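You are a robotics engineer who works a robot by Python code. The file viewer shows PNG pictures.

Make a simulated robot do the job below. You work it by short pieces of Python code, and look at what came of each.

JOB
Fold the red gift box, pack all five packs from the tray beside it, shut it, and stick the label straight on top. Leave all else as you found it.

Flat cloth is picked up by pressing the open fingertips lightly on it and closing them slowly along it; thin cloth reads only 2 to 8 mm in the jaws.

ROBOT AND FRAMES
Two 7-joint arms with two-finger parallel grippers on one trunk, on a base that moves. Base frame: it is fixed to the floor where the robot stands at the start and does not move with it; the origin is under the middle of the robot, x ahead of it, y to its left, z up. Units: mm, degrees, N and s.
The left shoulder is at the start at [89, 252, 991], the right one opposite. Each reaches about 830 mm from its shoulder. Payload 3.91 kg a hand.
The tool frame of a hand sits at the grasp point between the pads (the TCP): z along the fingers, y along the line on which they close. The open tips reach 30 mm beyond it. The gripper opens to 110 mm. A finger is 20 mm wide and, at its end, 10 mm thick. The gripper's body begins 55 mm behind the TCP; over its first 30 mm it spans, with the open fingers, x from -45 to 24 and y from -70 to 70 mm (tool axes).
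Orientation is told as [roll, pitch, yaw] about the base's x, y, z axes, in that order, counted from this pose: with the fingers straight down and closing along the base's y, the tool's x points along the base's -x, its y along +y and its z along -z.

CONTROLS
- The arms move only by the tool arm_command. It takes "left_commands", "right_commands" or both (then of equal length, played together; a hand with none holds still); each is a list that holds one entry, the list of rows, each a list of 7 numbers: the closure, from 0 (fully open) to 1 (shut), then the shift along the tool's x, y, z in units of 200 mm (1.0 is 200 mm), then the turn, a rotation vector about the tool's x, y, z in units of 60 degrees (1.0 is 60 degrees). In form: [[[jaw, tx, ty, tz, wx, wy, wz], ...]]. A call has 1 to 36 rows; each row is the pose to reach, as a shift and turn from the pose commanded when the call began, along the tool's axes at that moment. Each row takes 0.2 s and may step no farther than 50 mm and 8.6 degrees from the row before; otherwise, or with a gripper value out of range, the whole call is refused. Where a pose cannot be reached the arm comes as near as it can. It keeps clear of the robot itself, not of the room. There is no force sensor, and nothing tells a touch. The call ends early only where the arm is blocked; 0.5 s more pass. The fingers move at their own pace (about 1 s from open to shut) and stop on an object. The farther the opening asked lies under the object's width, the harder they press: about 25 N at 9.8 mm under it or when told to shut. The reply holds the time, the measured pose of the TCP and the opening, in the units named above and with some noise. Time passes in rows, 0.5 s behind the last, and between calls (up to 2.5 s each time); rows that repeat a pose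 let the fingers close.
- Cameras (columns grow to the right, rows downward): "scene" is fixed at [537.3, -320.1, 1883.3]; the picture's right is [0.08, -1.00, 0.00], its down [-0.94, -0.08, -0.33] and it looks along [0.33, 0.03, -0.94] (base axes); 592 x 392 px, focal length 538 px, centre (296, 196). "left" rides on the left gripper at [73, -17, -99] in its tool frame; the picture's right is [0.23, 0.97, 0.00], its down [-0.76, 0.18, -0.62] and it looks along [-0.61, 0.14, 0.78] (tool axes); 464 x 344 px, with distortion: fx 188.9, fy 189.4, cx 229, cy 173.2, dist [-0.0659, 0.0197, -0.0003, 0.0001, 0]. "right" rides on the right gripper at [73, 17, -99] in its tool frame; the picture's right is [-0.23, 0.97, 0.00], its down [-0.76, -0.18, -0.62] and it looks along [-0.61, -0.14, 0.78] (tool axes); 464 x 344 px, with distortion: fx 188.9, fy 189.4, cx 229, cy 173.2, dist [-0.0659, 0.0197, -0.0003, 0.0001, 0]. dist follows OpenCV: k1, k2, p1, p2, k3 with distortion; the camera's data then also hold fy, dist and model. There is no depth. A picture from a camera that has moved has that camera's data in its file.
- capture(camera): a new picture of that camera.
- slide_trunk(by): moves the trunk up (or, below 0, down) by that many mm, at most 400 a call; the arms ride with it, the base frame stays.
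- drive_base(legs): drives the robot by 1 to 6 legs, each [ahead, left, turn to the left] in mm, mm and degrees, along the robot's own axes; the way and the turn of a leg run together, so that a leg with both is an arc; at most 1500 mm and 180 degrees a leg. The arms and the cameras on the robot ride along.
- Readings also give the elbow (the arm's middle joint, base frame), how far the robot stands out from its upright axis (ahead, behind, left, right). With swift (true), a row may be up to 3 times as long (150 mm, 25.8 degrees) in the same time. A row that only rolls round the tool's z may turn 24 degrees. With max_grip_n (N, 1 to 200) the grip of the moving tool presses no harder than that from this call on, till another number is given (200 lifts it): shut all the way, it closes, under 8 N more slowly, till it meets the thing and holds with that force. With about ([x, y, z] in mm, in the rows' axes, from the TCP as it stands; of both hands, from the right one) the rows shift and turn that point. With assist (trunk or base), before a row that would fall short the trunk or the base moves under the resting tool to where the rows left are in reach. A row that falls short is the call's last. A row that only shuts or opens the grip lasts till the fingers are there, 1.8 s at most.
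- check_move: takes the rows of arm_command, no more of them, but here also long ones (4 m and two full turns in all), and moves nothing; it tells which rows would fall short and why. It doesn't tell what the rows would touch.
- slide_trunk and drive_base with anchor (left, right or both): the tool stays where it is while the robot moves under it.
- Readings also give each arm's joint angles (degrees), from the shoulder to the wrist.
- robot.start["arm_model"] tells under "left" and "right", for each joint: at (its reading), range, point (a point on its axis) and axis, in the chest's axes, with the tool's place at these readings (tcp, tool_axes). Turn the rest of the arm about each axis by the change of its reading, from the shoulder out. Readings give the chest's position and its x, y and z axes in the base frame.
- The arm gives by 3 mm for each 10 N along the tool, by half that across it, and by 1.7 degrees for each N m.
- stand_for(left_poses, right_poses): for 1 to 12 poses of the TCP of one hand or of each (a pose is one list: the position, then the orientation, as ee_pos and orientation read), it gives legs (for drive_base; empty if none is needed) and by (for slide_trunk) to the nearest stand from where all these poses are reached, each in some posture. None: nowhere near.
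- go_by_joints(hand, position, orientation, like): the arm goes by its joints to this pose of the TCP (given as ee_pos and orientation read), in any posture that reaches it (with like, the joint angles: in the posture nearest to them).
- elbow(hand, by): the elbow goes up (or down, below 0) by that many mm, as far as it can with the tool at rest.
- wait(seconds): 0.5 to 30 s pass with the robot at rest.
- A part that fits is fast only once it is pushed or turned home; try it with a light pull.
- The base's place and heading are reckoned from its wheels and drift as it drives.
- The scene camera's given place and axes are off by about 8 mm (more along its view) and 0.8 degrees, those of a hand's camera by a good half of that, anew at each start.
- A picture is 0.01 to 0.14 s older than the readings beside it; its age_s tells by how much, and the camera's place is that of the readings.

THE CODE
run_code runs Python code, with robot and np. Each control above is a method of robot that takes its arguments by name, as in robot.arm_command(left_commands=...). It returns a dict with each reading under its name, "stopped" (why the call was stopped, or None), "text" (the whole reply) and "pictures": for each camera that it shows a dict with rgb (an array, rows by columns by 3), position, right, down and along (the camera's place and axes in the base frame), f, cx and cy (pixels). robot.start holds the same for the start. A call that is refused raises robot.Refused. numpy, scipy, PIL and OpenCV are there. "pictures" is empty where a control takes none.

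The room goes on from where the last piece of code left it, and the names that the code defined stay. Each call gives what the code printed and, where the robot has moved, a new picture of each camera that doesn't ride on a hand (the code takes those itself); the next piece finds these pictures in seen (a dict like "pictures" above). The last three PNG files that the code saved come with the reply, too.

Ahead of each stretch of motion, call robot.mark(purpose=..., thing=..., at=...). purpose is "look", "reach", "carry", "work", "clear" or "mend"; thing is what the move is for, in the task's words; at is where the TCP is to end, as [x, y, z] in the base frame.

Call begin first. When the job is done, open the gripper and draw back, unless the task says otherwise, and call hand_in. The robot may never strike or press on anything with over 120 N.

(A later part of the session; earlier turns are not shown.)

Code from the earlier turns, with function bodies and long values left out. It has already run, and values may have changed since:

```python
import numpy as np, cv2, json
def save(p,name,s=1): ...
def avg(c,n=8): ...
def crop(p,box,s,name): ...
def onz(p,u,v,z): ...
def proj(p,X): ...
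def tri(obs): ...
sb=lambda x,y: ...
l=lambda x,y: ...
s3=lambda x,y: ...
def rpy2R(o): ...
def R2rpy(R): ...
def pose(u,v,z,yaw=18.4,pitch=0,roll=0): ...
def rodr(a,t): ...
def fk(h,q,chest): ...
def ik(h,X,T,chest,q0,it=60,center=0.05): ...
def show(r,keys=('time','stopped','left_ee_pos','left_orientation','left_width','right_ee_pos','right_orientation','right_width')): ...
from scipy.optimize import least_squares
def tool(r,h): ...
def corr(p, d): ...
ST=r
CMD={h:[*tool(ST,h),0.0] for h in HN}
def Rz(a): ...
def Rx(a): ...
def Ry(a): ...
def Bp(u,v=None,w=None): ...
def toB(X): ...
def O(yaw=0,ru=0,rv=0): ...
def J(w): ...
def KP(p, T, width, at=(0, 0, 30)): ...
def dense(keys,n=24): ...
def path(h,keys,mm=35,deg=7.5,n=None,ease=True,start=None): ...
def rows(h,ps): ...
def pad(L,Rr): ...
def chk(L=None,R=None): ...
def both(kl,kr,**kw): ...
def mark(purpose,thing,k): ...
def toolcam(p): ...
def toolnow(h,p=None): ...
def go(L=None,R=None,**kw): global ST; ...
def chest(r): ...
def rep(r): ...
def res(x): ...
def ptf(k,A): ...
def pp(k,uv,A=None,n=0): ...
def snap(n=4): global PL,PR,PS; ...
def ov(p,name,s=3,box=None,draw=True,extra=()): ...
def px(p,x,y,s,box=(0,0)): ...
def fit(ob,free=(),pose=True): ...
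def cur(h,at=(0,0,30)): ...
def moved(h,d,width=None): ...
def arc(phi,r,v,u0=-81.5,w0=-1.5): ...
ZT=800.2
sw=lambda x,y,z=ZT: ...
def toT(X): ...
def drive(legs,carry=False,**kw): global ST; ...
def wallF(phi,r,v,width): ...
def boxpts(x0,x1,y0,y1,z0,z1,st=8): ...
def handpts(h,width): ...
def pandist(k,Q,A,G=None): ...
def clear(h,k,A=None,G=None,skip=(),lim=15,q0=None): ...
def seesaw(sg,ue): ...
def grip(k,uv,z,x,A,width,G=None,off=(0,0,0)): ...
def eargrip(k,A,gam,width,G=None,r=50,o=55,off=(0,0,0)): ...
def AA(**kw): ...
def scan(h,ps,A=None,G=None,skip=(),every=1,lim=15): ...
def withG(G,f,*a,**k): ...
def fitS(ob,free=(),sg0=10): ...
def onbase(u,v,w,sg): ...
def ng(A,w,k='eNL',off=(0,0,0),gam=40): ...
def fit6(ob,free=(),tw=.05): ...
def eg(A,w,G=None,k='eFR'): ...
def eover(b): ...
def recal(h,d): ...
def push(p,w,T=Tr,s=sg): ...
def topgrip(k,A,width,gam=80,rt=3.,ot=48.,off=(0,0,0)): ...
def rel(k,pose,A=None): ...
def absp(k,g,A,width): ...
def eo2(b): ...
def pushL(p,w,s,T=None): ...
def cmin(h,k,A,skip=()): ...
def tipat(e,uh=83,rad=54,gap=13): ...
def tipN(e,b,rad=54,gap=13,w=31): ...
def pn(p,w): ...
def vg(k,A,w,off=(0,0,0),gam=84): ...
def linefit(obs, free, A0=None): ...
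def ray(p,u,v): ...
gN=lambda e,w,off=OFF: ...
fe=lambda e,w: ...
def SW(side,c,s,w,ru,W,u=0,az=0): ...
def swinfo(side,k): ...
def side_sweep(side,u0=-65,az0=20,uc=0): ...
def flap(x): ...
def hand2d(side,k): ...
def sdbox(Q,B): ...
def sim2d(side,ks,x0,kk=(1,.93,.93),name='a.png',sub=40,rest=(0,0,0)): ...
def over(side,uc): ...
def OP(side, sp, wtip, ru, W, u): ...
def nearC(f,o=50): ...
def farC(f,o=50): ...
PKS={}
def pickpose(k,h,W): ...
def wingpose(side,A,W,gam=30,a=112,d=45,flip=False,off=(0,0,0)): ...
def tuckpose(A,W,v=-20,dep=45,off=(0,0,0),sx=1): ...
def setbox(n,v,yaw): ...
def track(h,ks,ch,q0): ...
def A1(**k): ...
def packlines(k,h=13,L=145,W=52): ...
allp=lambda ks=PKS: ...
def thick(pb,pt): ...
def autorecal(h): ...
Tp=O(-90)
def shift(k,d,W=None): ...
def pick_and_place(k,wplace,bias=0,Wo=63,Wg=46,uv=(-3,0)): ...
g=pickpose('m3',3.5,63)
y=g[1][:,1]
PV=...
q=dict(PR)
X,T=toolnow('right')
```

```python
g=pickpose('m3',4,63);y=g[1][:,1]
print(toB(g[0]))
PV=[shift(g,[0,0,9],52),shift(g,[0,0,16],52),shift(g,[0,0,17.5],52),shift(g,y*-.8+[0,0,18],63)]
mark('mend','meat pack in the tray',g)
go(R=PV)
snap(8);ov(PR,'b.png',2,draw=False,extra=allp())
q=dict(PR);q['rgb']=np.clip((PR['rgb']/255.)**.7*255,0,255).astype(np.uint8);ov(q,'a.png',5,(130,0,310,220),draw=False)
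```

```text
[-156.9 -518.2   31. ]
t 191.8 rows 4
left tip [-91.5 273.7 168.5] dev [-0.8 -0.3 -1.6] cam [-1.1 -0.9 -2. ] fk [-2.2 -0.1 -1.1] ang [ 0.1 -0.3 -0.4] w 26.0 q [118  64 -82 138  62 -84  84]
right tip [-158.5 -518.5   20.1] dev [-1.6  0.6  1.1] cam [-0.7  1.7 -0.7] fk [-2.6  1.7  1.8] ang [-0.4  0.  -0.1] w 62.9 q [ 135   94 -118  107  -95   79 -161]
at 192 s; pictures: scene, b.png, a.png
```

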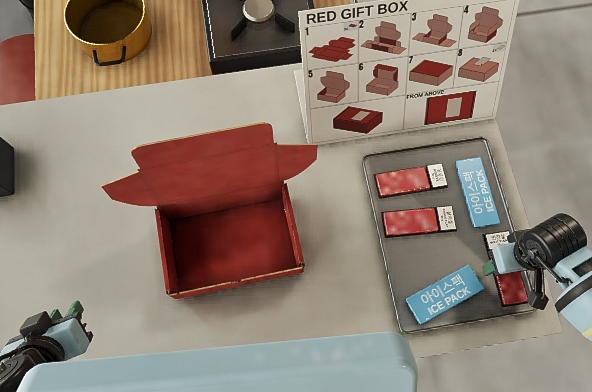

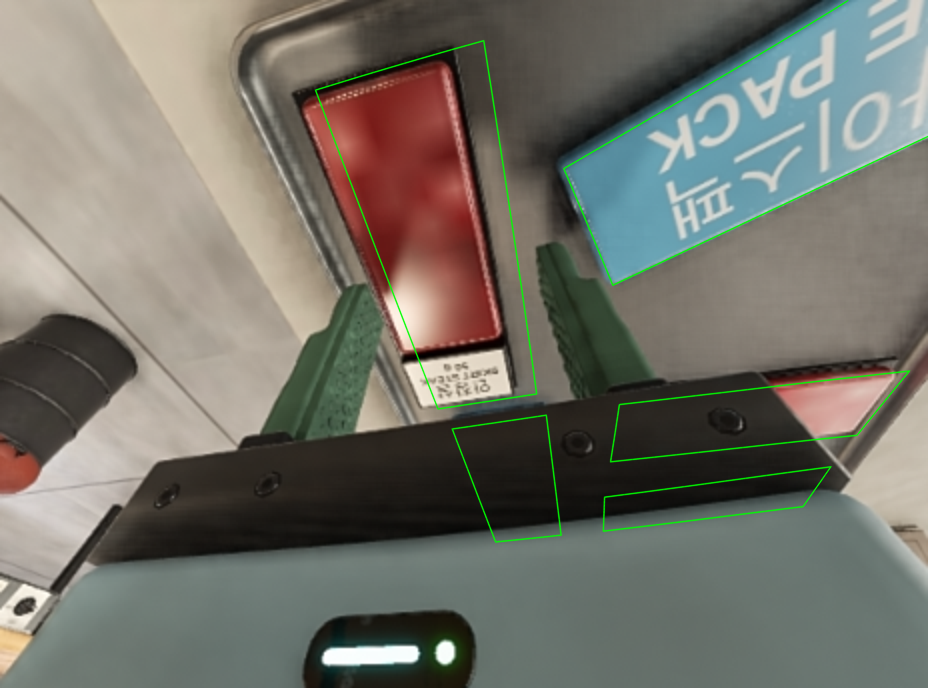

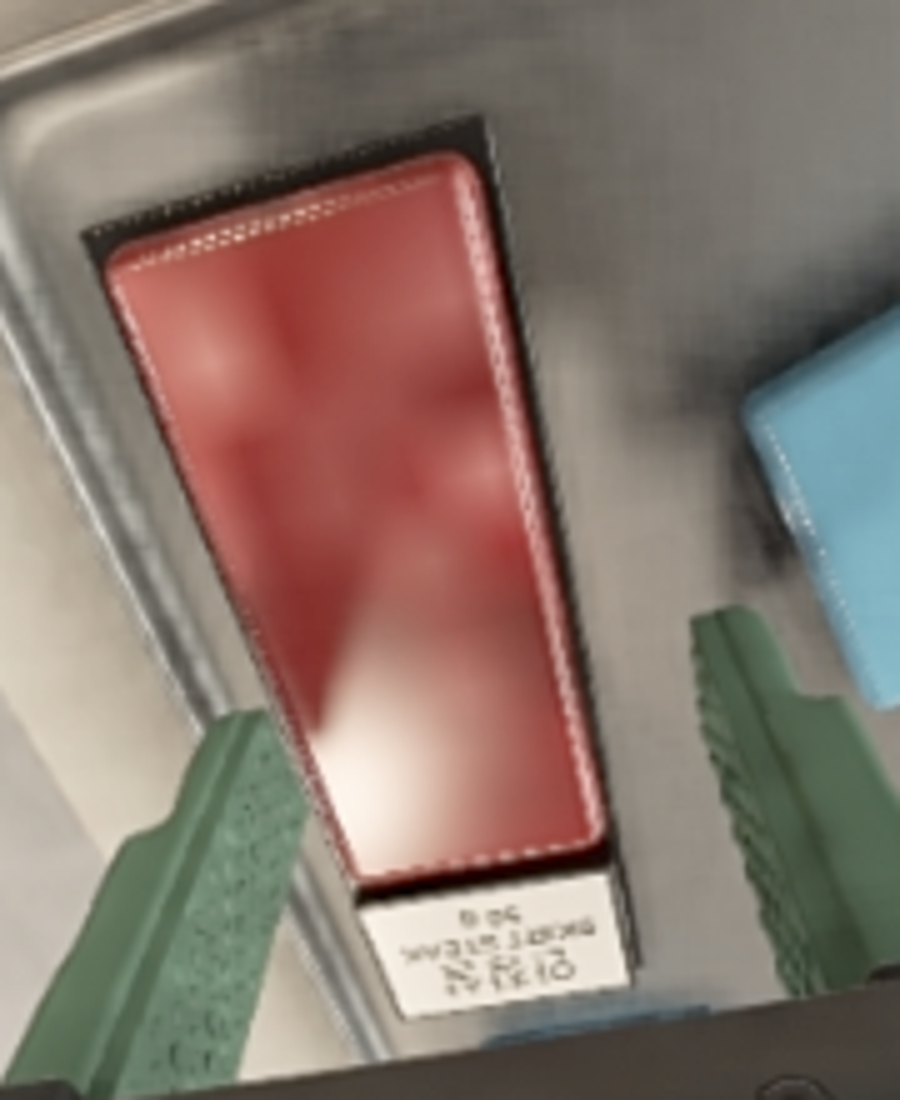

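```python
b=(130,0)
def packfrom(pts,hs):
    X=np.array([onz(*p,ZT+h) for p,h in zip(pts,hs)]);return X
X=packfrom([px(PR,81,238,5,b),px(PR,486,116,5,b),px(PR,641,965,5,b)],(2.5,2.5,2))
cen=(X[0]+X[2])/2;d=X[2]-X[1];ang=np.degrees(np.arctan2(d[1],d[0]))
print(toB(cen),ang,np.linalg.norm(X[0]-X[1]),np.linalg.norm(d))
Xc,Tc=toolnow('right');print('pack centre in tool',Tc.T@(cen-Xc))
PKS['m3']=[cen[:2],ang]
c0=CMD['right'];y=c0[1][:,1]
PV=[shift(c0,y*-3+[0,0,-5]),shift(c0,y*-3+[0,0,-11.5]),shift(c0,y*-3+[0,0,-12]),shift(c0,y*2+[0,0,-12]),shift(c0,y*8.5+[0,0,-12]),shift(c0,y*9+[0,0,-11]),shift(c0,y*9+[0,0,-3]),shift(c0,y*6+[0,0,0]),shift(c0,y*2.5+[0,0,0])]
mark('mend','meat pack in the tray',PV[-1])
go(R=PV)
snap(8)
q=dict(PR);q['rgb']=np.clip((PR['rgb']/255.)**.7*255,0,255).astype(np.uint8);ov(q,'a.png',5,(130,0,310,220),draw=False)
```

```text
[-155.8 -528.7   -0.8] 13.142696195552025 55.095259554901745 149.17821859303083
pack centre in tool [ -2.4 -11.   49.1]
t 194.0 rows 9
left tip [-91.5 273.7 168.2] dev [-0.8 -0.3 -1.9] cam [-1.1 -1.  -2.2] fk [-2.2 -0.1 -1.1] ang [ 0.1 -0.3 -0.4] w 26.0 q [118  64 -82 138  62 -84  84]
right tip [-158.4 -514.2   21.1] dev [-1.6  2.3  2.1] cam [-1.8  1.6 -0.2] fk [-2.9  2.4  1.4] ang [-0.1  0.  -0. ] w 62.9 q [ 133   94 -117  108  -95   79 -160]
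at 194 s; pictures: scene, a.png
```

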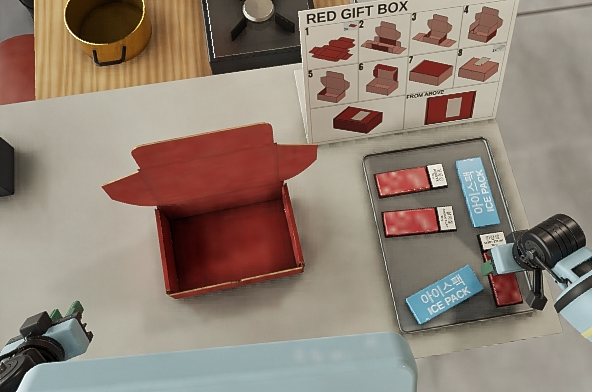

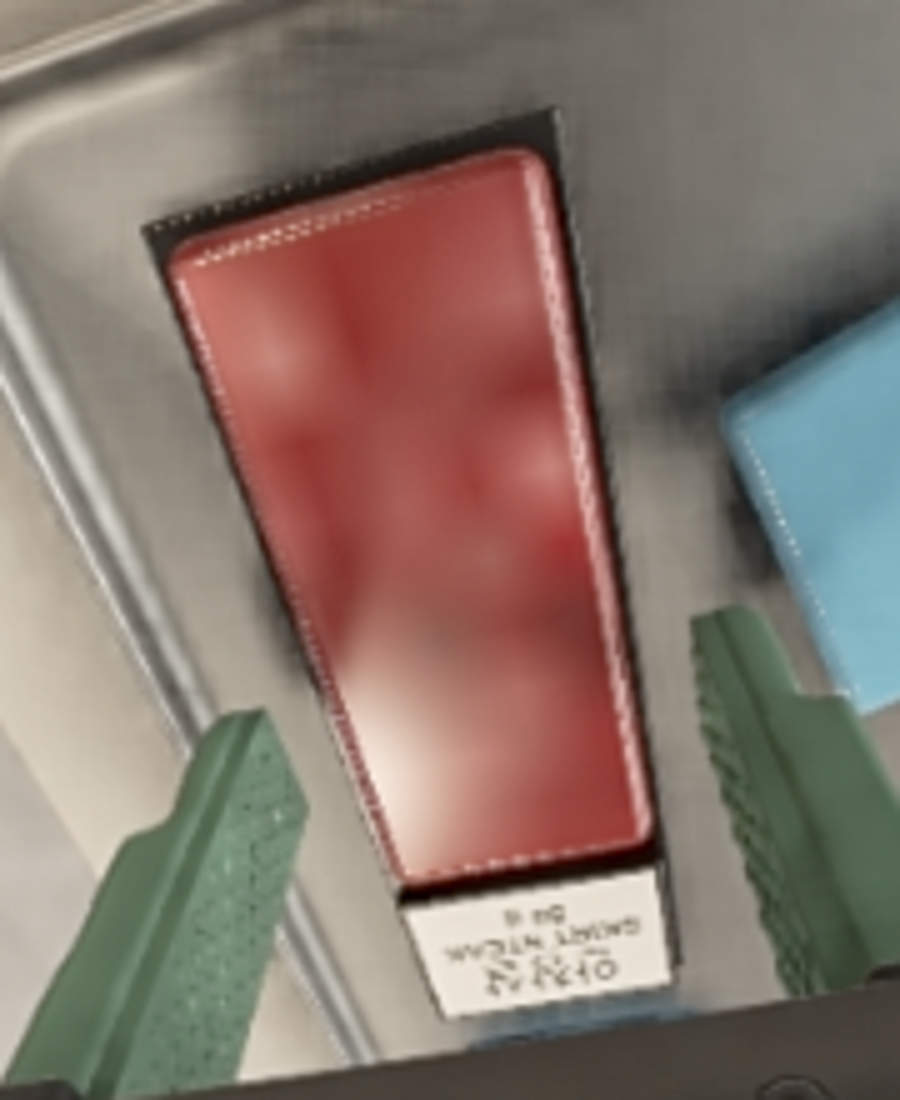

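```python
X=packfrom([px(PR,142,230,5,b),px(PR,556,108,5,b),px(PR,683,962,5,b)],(2.5,2.5,2))
cen=(X[0]+X[2])/2;d=X[2]-X[1];ang=np.degrees(np.arctan2(d[1],d[0]))
Xc,Tc=toolnow('right');print('pack centre in tool',Tc.T@(cen-Xc),ang)
def grasp_from(cen,ang,Wo=65,Wg=47,h=4.5):
    # target from the hand picture, relative to where the hand stands
    Xc,Tc=toolnow('right');c0=CMD['right'];X2,_=tool(ST,'right')
    ya=np.degrees(np.arctan2(*(-Tc[1::-1,0])));da=(ang-ya+90)%180-90
    T=Rz(da)@c0[1];p=c0[0].copy();p[:2]+=(cen-Xc)[:2]-.6*T[:2,1];p[2]+=ZT+h+30-(Xc[2]+X2[2])/2
    g=[p,T,J(Wo)];print('shift',(p-c0[0]).round(1),'turn',round(da,1))
    P=path('right',[shift(g,(0,0,14))],mm=24,ease=False)+[shift(g,(0,0,4)),g,g,shift(g,(0,0,0),Wg)]
    return P
PW=grasp_from(cen,ang,Wo=63)
mark('reach','meat pack in the tray',PW[-1])
go(R=PW)
snap(4);ov(PR,'b.png',2,draw=False)
```

```text
pack centre in tool [-3.9 -2.4 49.6] 13.282681540226308
shift [  4.3  -2.2 -18.5] turn -0.2
t 195.5 rows 5
left tip [-91.5 273.7 168.1] dev [-0.8 -0.3 -2. ] cam [-1.1 -0.9 -2.3] fk [-2.4  0.1 -1.7] ang [ 0.1 -0.3 -0.4] w 26.0 q [118  64 -82 138  62 -84  84]
right tip [-152.8 -518.2    1.2] dev [0.4 1.6 0.7] cam [-0.1  1.1 -1.8] fk [-0.9  1.6  1. ] ang [-0.1  0.   0.2] w 55.4 q [ 131   92 -119  105  -95   75 -161]
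at 196 s; pictures: scene, b.png
```

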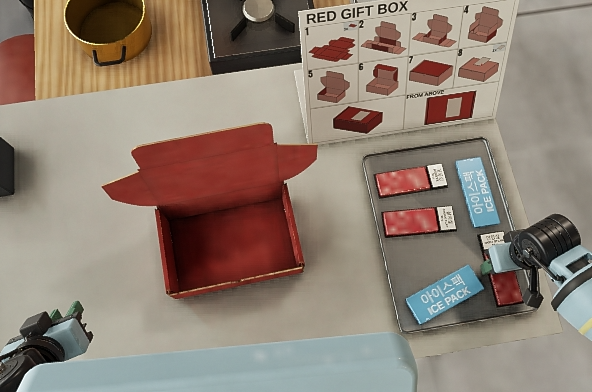

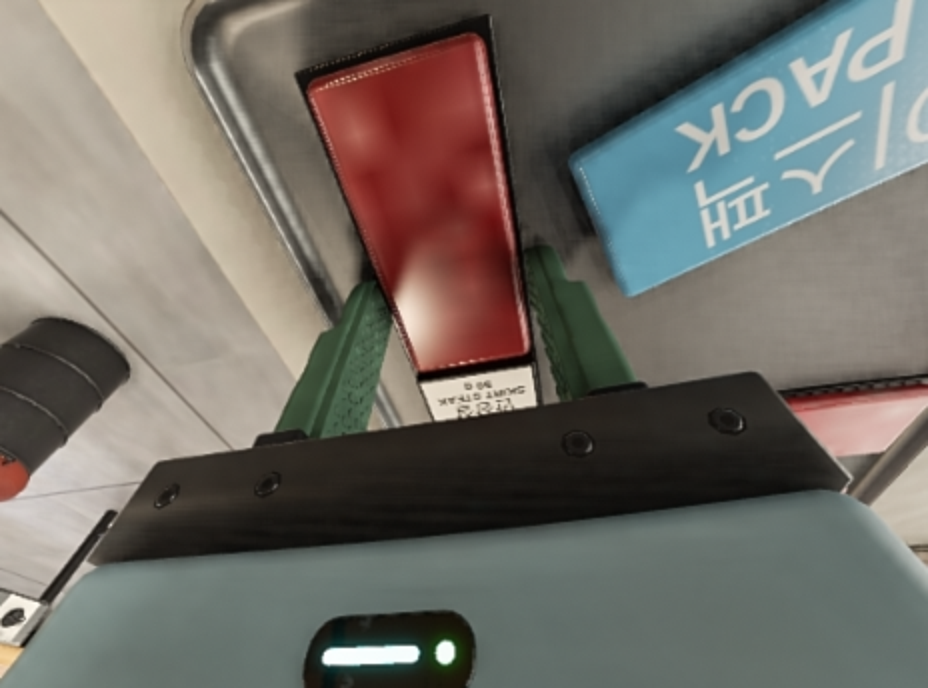

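```python
def carry(wplace,uv=(-3,0)):
    g=CMD['right'];Wg=110*(1-g[2]);up=shift(g,(0,0,40));gb=toB(g[0])
    Tm=dense([[up[0],up[1],0],[up[0],Tp,0]],10)
    v1=[Bp(gb[0]*.55-10,gb[1]*.62-30,96+30),Tm[4][1],g[2]];v2=[Bp(-14,-190,104+30),Tm[9][1],g[2]]
    P=path('right',[up,v1,v2,KP((uv[0],uv[1]-45,104),Tp,Wg),KP((uv[0],uv[1]-12,92),Tp,Wg),KP((uv[0],uv[1],max(wplace+16,66)),Tp,Wg),KP((*uv,wplace+9),Tp,Wg)],mm=42,deg=8)
    return P+[KP((*uv,wplace+3),Tp,Wg),KP((*uv,wplace),Tp,Wg)]
PX=carry(2)
r_=chk(R=PX);print(len(PX),[s for s in (clear('right',k,lim=12) for k in PX[2:-2]) if s!='{}'])
if 'every row is in reach' in r_['text']:
    mark('carry','meat pack',PX[-1]);go(R=PX)
    snap(4);ov(PR,'b.png',2);ov(PS,'c.png',4,(90,110,330,310))
```

```text
CHECK every row is in reach
21 ["{'fin-base': 11}"]
t 200.1 rows 21
left tip [-91.4 273.6 168.1] dev [-0.7 -0.3 -2. ] cam [-1.1 -1.1 -2.4] fk [-0.  -0.1 -2.1] ang [ 0.  -0.2 -0.4] w 26.0 q [119  64 -83 138  62 -84  84]
right tip [-2.1  1.4  1.2] dev [ 0.8  1.6 -0.8] cam [ 1.5  1.1 -2.9] fk [ 1.6  2.5 -1.5] ang [-0.3 -0.1  0.1] w 55.3 q [ 122    9 -113   76  -81   70  -23]
at 200 s; pictures: scene, b.png, c.png
```

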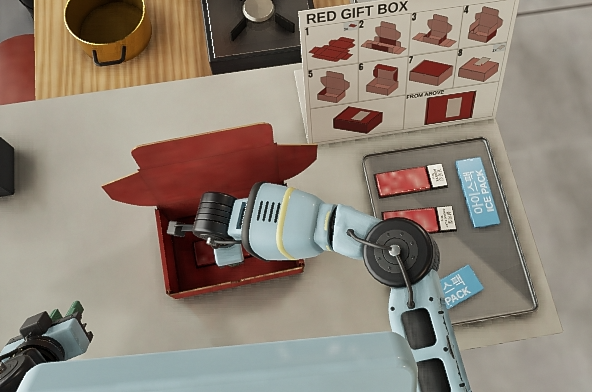

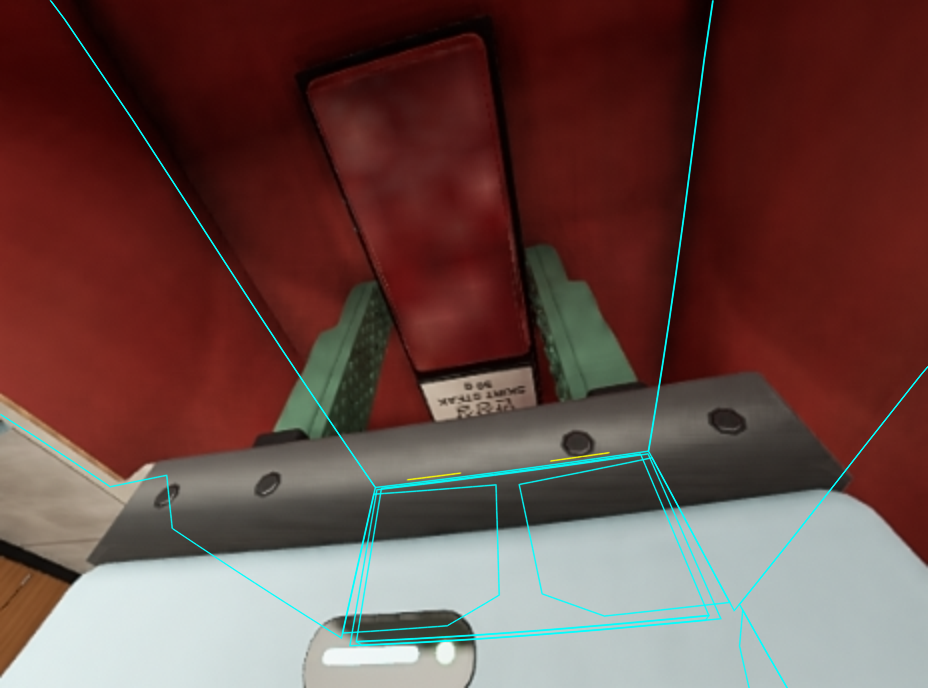

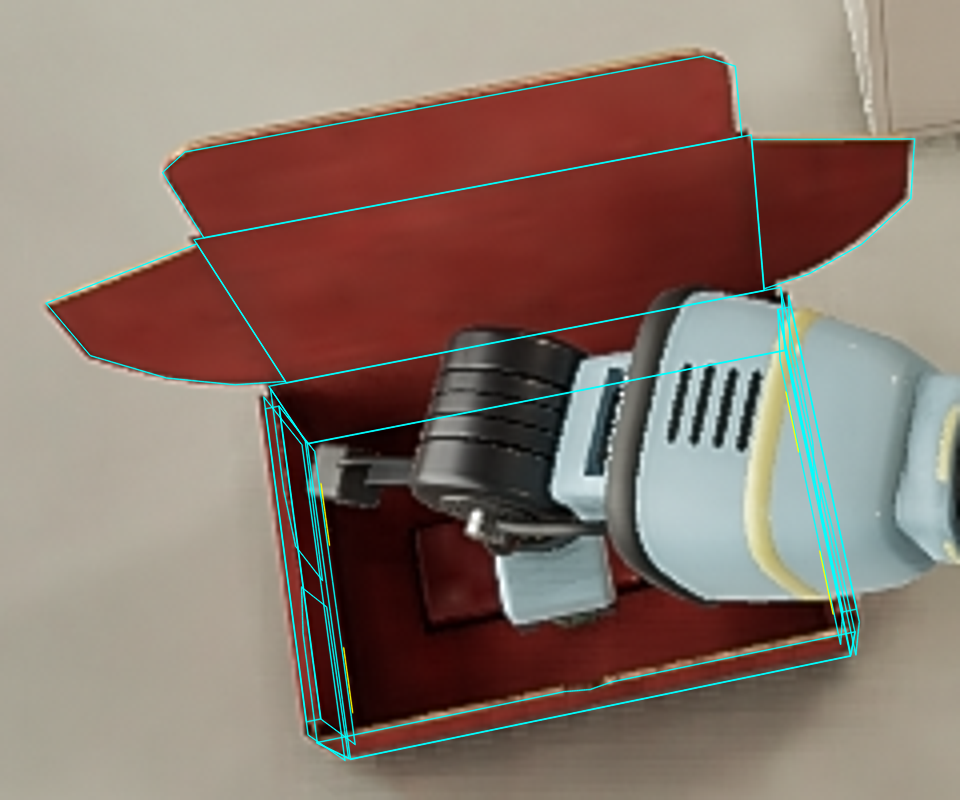

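```python
def release_to(k,h=42):
    c=cur('right');pre=pickpose(k,h,66);gb=toB(pre[0])
    Tm=dense([[pre[0],Tp,0],[pre[0],pre[1],0]],10)
    P=[moved('right',(0,0,0),66),moved('right',(0,0,7),66)]
    ks=[KP((c[0],c[1]-5,max(c[2]+20,62)),Tp,66),KP((c[0]-4,-50,100),Tp,66),[Bp(-12,-175,104+30),Tm[2][1],J(66)],[Bp(gb[0]*.8-5,gb[1]*.8-20,88+30),Tm[8][1],J(66)],pre]
    return P,path('right',ks,mm=44,deg=8,start=P[-1])
def run_release(k):
    Pa,Pb=release_to(k);r_=chk(R=Pa+Pb);print(len(Pb),[s for s in (clear('right',q_,lim=12) for q_ in Pb) if s!='{}'])
    if 'every row is in reach' in r_['text']:
        mark('reach',('meat' if k[0]=='m' else 'ice')+' pack in the tray',pickpose(k,4,66));go(R=Pa+Pb)
        snap(8);q=dict(PR);q['rgb']=np.clip((PR['rgb']/255.)**.8*255,0,255).astype(np.uint8);ov(q,'a.png',5,(130,0,310,220),draw=False,extra=packlines(k,2,150,55));ov(PS,'c.png',4,(90,110,330,310),draw=False)
run_release('m2')
```

```text
CHECK every row is in reach
12 []
t 203.7 rows 14
left tip [-91.5 273.8 168.1] dev [-0.7 -0.2 -2. ] cam [-1.1 -0.8 -2.3] fk [-0.   0.4 -2.4] ang [ 0.  -0.2 -0.3] w 26.0 q [119  64 -83 138  62 -84  84]
right tip [ -33.9 -385.2   39.2] dev [-3.5  0.1  0.2] cam [-3.3  0.1 -0.7] fk [-1.1  1.3 -0.6] ang [-0.5  0.3  0.1] w 65.9 q [ 132   64 -118   96  -86   74  -51]
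at 204 s; pictures: scene, a.png, c.png
```

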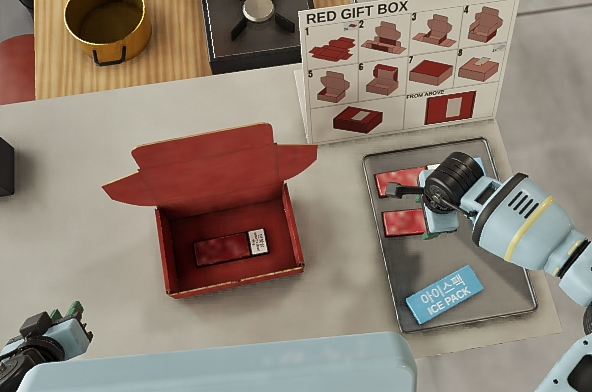

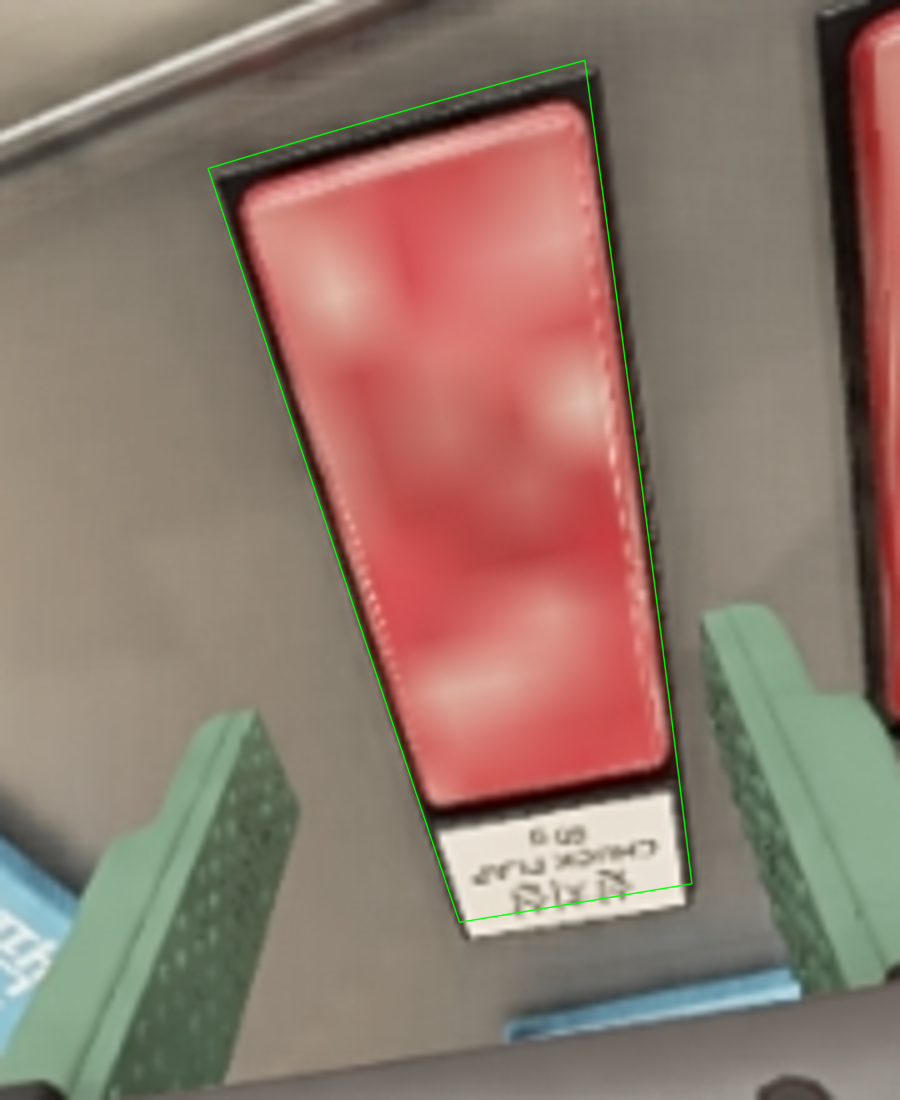

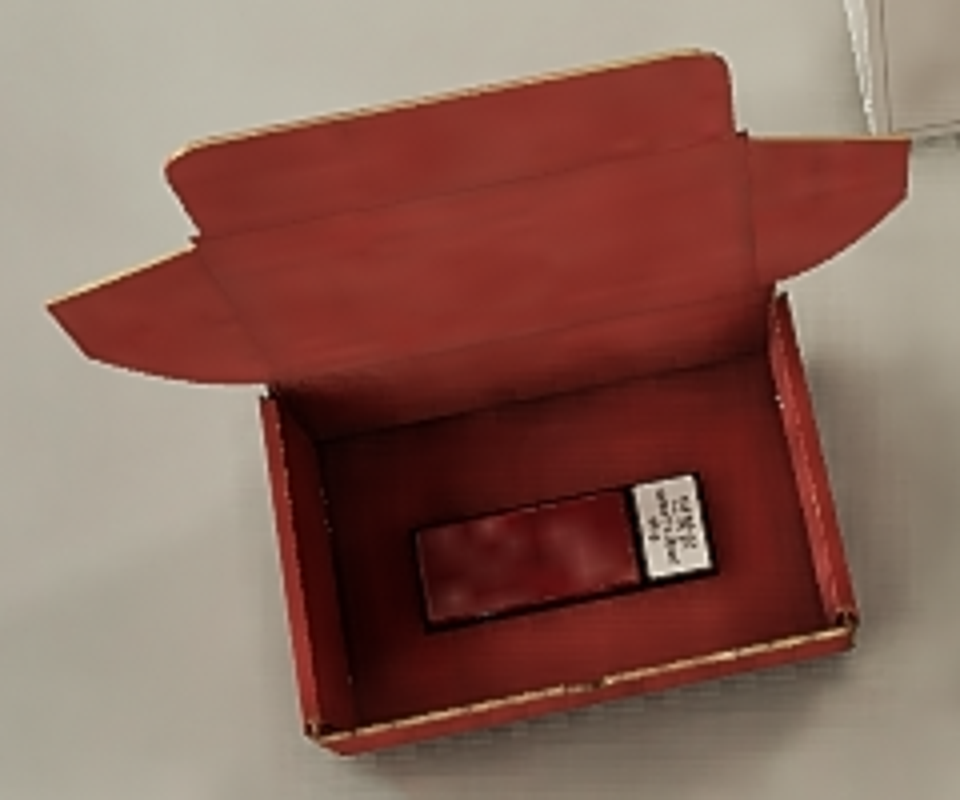

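```python
def packfit(k,obs,L=150,W=55.3,b=(130,0),s=5):
    c,a=PKS[k]
    def res(x): return np.ravel([proj(PR,np.r_[x[:2],ZT+h]+Rz(x[2])@[-sx*L/2,sy*W/2,0])[0]-px(PR,u_,v_,s,b)[1:] for (sx,sy,h),(u_,v_) in obs])
    so=least_squares(res,np.r_[c,a]);print('pack',so.x.round(1),'was',c.round(1),round(a,1),'res',so.fun.round(1));return np.r_[so.x[:2],ZT+2],so.x[2]
def grasp_carry(cen,ang,wplace,name,Wo=66):
    PW=grasp_from(cen,ang,Wo=Wo)
    keep=list(CMD['right']);CMD['right']=list(PW[-1]);PX=carry(wplace);CMD['right']=keep
    r_=chk(R=PW+PX)
    if 'every row is in reach' not in r_['text']: return
    mark('reach',name+' in the tray',PW[-1]);r=go(R=PW)
    if abs(r['right_width']-55)>2.5 or toB(tool(r,'right')[0])[2]>35: print('GRIP DOUBTFUL');snap(4);ov(PR,'b.png',2,draw=False);return
    mark('carry',name,PX[-1]);go(R=PX)
    snap(4);ov(PR,'b.png',2,draw=False)
cen,ang=packfit('m2',[((1,-1,2.5),(217,176)),((1,1,2.5),(598,71)),((-1,-1,12),(464,942)),((-1,1,12),(694,908))])
grasp_carry(cen,ang,13,'meat pack')
```

```text
pack [ 864.6 -558.6  -80.3] was [ 863.6 -557.7] -79.9 res [-0.1 -0.7 -0.3 -0.7 -0.9  2.4  1.4  1.6]
shift [  3.6  -0.1 -37.3] turn -0.7
CHECK every row is in reach
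t 205.0 rows 5
left tip [-91.6 273.7 168. ] dev [-0.8 -0.3 -2. ] cam [-1.1 -1.  -2.4] fk [-1.1 -0.8 -2.2] ang [ 0.1 -0.1 -0.3] w 26.0 q [118  64 -83 138  62 -83  84]
right tip [ -26.3 -386.7    0.6] dev [ 0.6 -0.4 -1.1] cam [ 0.5  1.3 -2.9] fk [-0.1  1.3 -1.3] ang [-0.4  0.2 -0. ] w 55.0 q [ 128   62 -120   93  -86   69  -51]
t 208.3 rows 15
left tip [-91.4 273.6 168.1] dev [-0.6 -0.5 -2. ] cam [-1.  -1.1 -2.3] fk [-1.8 -0.1 -1.7] ang [ 0.1 -0.2 -0.3] w 26.0 q [119  64 -82 138  63 -84  84]
right tip [-4.8  2.6 10.5] dev [-1.7  2.8 -2.5] cam [ 0.1  3.5 -5. ] fk [-2.2  3.7 -2.6] ang [-0.3  0.2  0.1] w 54.9 q [ 124   10 -112   77  -80   71  -23]
at 208 s; pictures: scene, b.png
```

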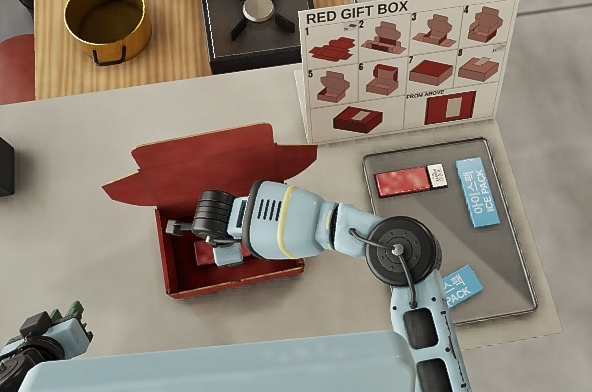

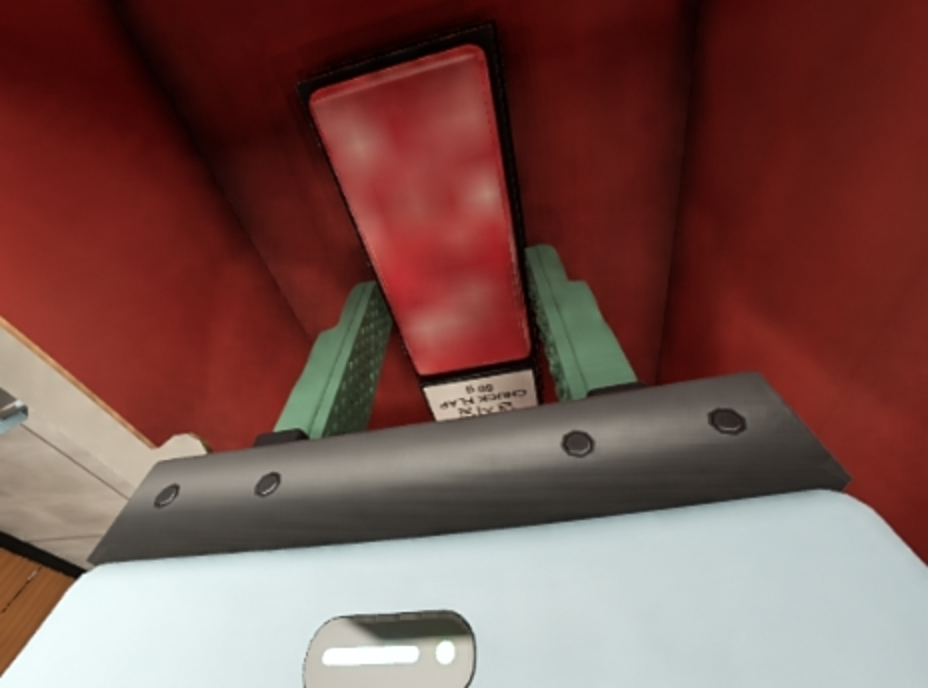

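```python
run_release('m1')
```

```text
CHECK every row is in reach
12 []
t 211.8 rows 14
left tip [-91.5 273.8 168.2] dev [-0.7 -0.2 -1.9] cam [-1.1 -0.9 -2.2] fk [-2.1 -1.3 -2.2] ang [ 0.  -0.2 -0.3] w 26.0 q [119  64 -82 138  63 -84  84]
right tip [  55.8 -393.1   36. ] dev [-2.8 -0.  -3. ] cam [-0.3  2.3 -5.7] fk [-2.5 -0.  -2.6] ang [-0.1  0.2  0.1] w 66.0 q [ 127   50 -116   70  -78   74  -68]
at 212 s; pictures: scene, a.png, c.png
```

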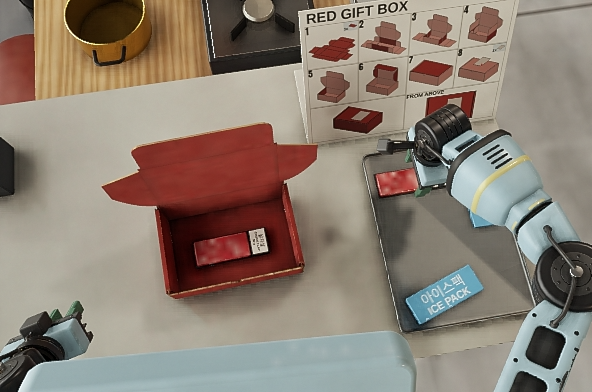

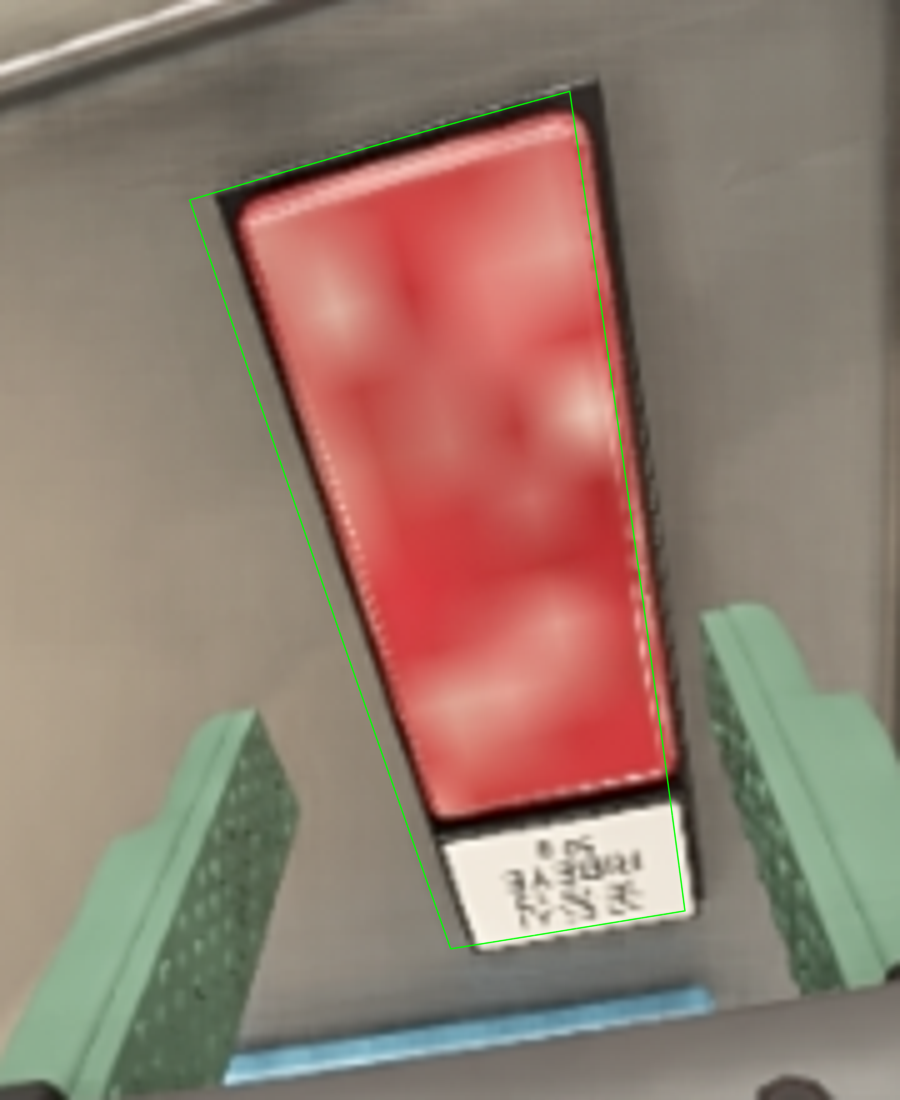

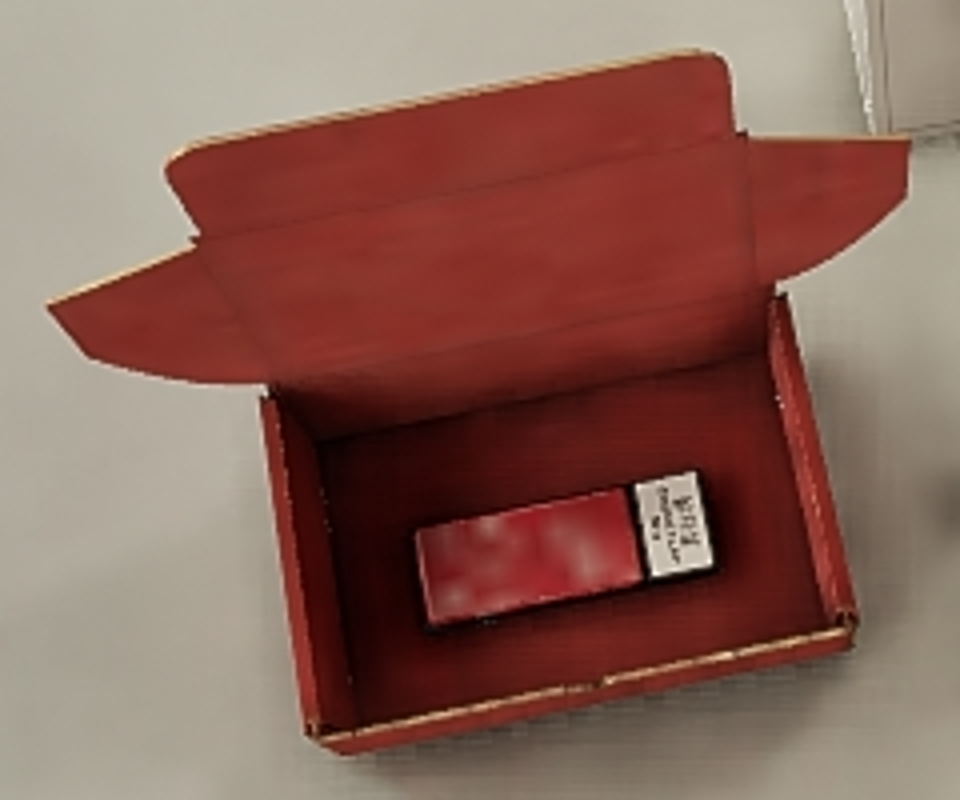

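```python
grasp_from.__defaults__=(65,47,5.5)
cen,ang=packfit('m1',[((1,-1,2.5),(214,196)),((1,1,2.5),(598,76)),((-1,-1,12),(473,953)),((-1,1,12),(700,917))])
grasp_carry(cen,ang,24.5,'meat pack')
```

```text
pack [ 955.2 -538.8  -75.8] was [ 951.3 -540.7] -76.2 res [-0.8 -1.8 -0.2 -0.6 -1.1  4.1  2.7  3.3]
shift [  4.3  -0.4 -32.2] turn 0.1
CHECK every row is in reach
t 213.2 rows 5
left tip [-91.5 273.7 168. ] dev [-0.7 -0.3 -2. ] cam [-1.  -1.  -2.4] fk [-2.  -1.3 -2.2] ang [ 0.  -0.1 -0.3] w 26.0 q [119  64 -82 138  63 -84  84]
right tip [  61.9 -394.2    6.7] dev [-0.8  0.5 -0.1] cam [ 1.1  1.1 -3.2] fk [-0.7  1.  -0.6] ang [-0.2  0.1 -0.1] w 55.5 q [ 123   48 -115   67  -78   72  -69]
GRIP DOUBTFUL
at 213 s; pictures: scene, b.png
```

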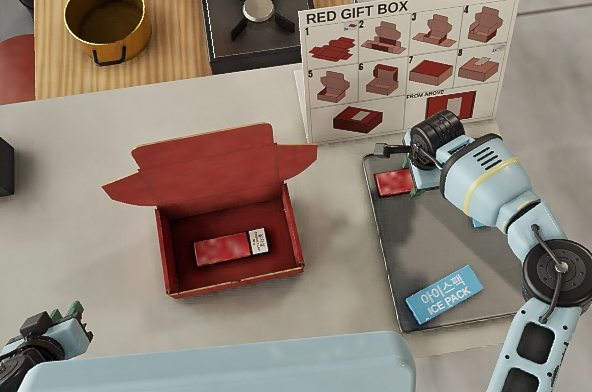

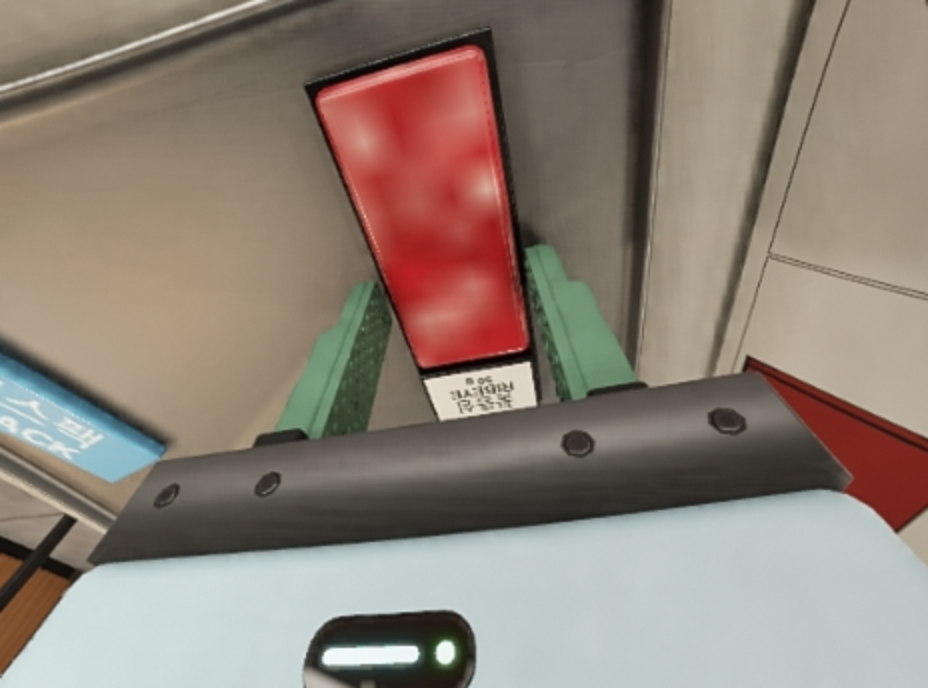

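```python
c0=CMD['right']
PV=[shift(c0,(0,0,0),62),shift(c0,(0,0,-4.8),62),shift(c0,(0,0,-4.8),62),shift(c0,(0,0,-4.8),47)]
mark('mend','meat pack in the tray',PV[-1]);r=go(R=PV)
snap(4);ov(PR,'b.png',2,draw=False)
```

```text
t 214.7 rows 4
left tip [-91.5 273.7 168.1] dev [-0.8 -0.3 -2. ] cam [-1.1 -0.9 -2.3] fk [-2.1 -1.4 -2.2] ang [ 0.  -0.2 -0.3] w 26.0 q [119  64 -82 138  63 -84  84]
right tip [  62.3 -392.7    1.6] dev [-0.3  2.  -0.4] cam [ 1.5  1.  -1.5] fk [-1.   0.7 -0.7] ang [-0.2  0.2 -0.1] w 55.5 q [ 123   48 -115   66  -78   71  -69]
at 215 s; pictures: scene, b.png
```

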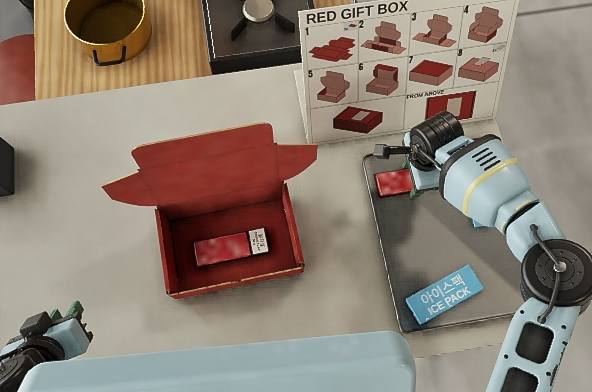

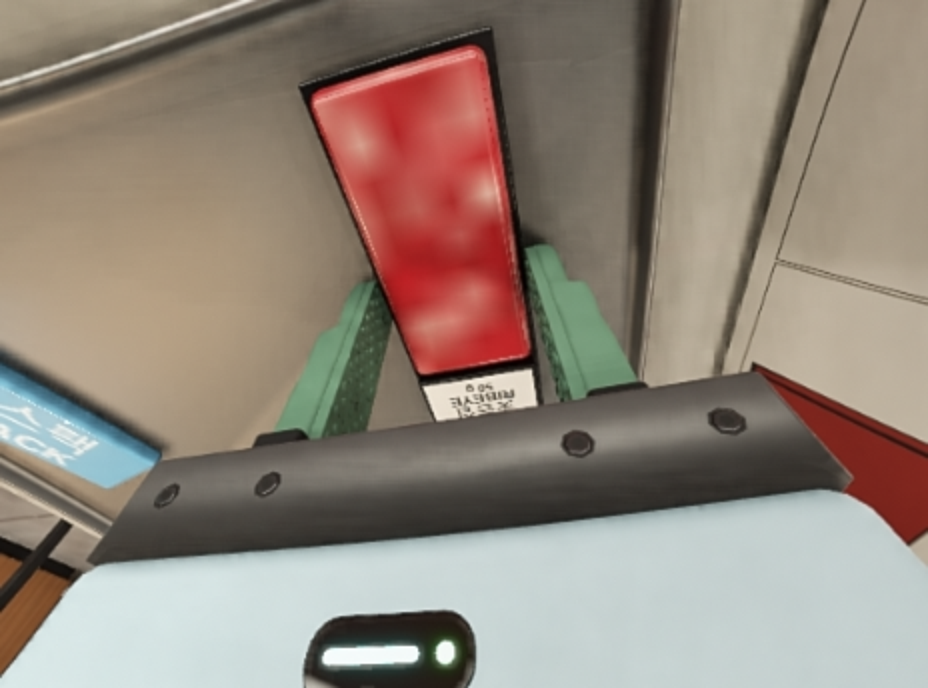

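```python
PX=carry(24)
r_=chk(R=PX);print(len(PX),[s for s in (clear('right',k,lim=14) for k in PX[2:-2]) if s!='{}'])
if 'every row is in reach' in r_['text']:
    mark('carry','meat pack',PX[-1]);go(R=PX)
    snap(4);ov(PR,'b.png',2,draw=False)
```

```text
CHECK every row is in reach
16 []
t 218.2 rows 16
left tip [-91.3 273.5 168.2] dev [-0.6 -0.5 -1.9] cam [-1.  -1.1 -2.2] fk [-0.9 -0.9 -2.3] ang [ 0.  -0.2 -0.3] w 26.0 q [119  64 -82 138  63 -84  84]
right tip [-4.2  1.5 21.3] dev [-1.1  1.6 -2.7] cam [-0.4  1.1 -4.1] fk [-1.   1.2 -2.7] ang [-0.2  0.1 -0.1] w 55.4 q [ 125   10 -113   78  -79   70  -23]
at 218 s; pictures: scene, b.png
```

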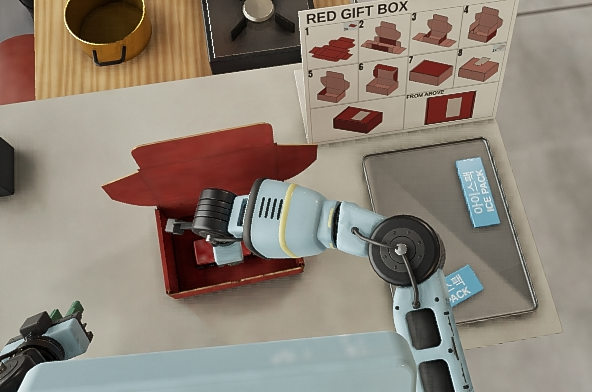

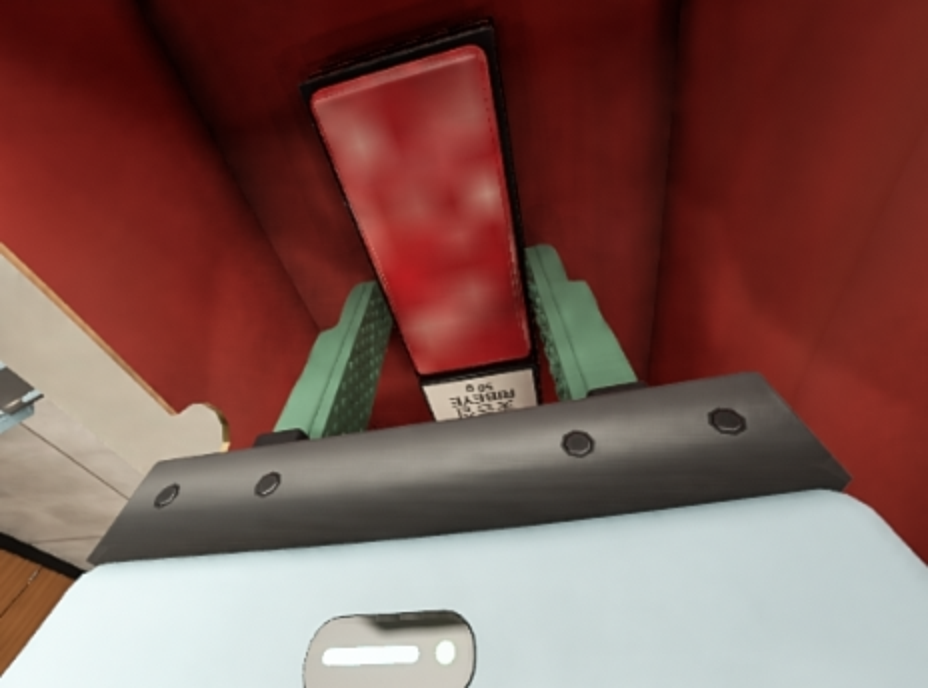

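```python
PKS['iF'][0]=PKS['iF'][0]+[2.5,1]
Pa,Pb=release_to('iF');chk(R=Pa+Pb+[pickpose('iF',4,63)]);print([toT(k[0]).round() for k in Pb[::2]])
```

```text
CHECK every row is in reach
[array([266., -45.,  85.]), array([ 263., -109.,  134.]), array([ 263., -195.,  136.]), array([ 269., -275.,  133.]), array([ 276., -353.,  129.]), array([ 283., -431.,  124.]), array([ 291., -507.,  104.]), array([ 297., -563.,   72.])]
at 218 s; pictures: scene
```

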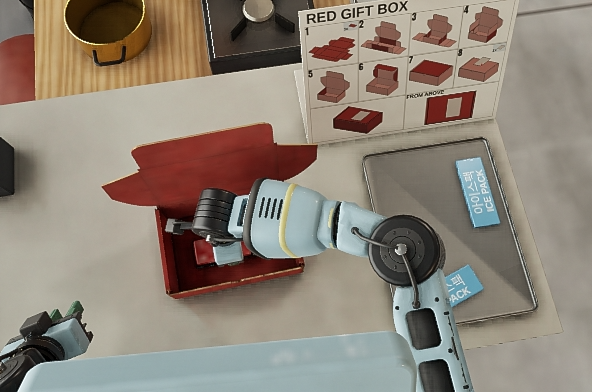

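```python
run_release('iF')
```

```text
CHECK every row is in reach
15 []
t 222.3 rows 17
left tip [-91.5 273.8 168.4] dev [-0.7 -0.2 -1.7] cam [-1.1 -0.9 -2.1] fk [-0.9 -0.7 -2. ] ang [ 0.1 -0.2 -0.2] w 26.0 q [119  64 -82 138  63 -84  84]
right tip [   9.5 -517.4   40.9] dev [1.3 4.2 1.9] cam [2.8 3.8 1.6] fk [2.1 4.7 2.4] ang [-0.1  0.1 -0. ] w 66.0 q [ 127   64 -114   68  -80   77 -172]
at 222 s; pictures: scene, a.png, c.png
```

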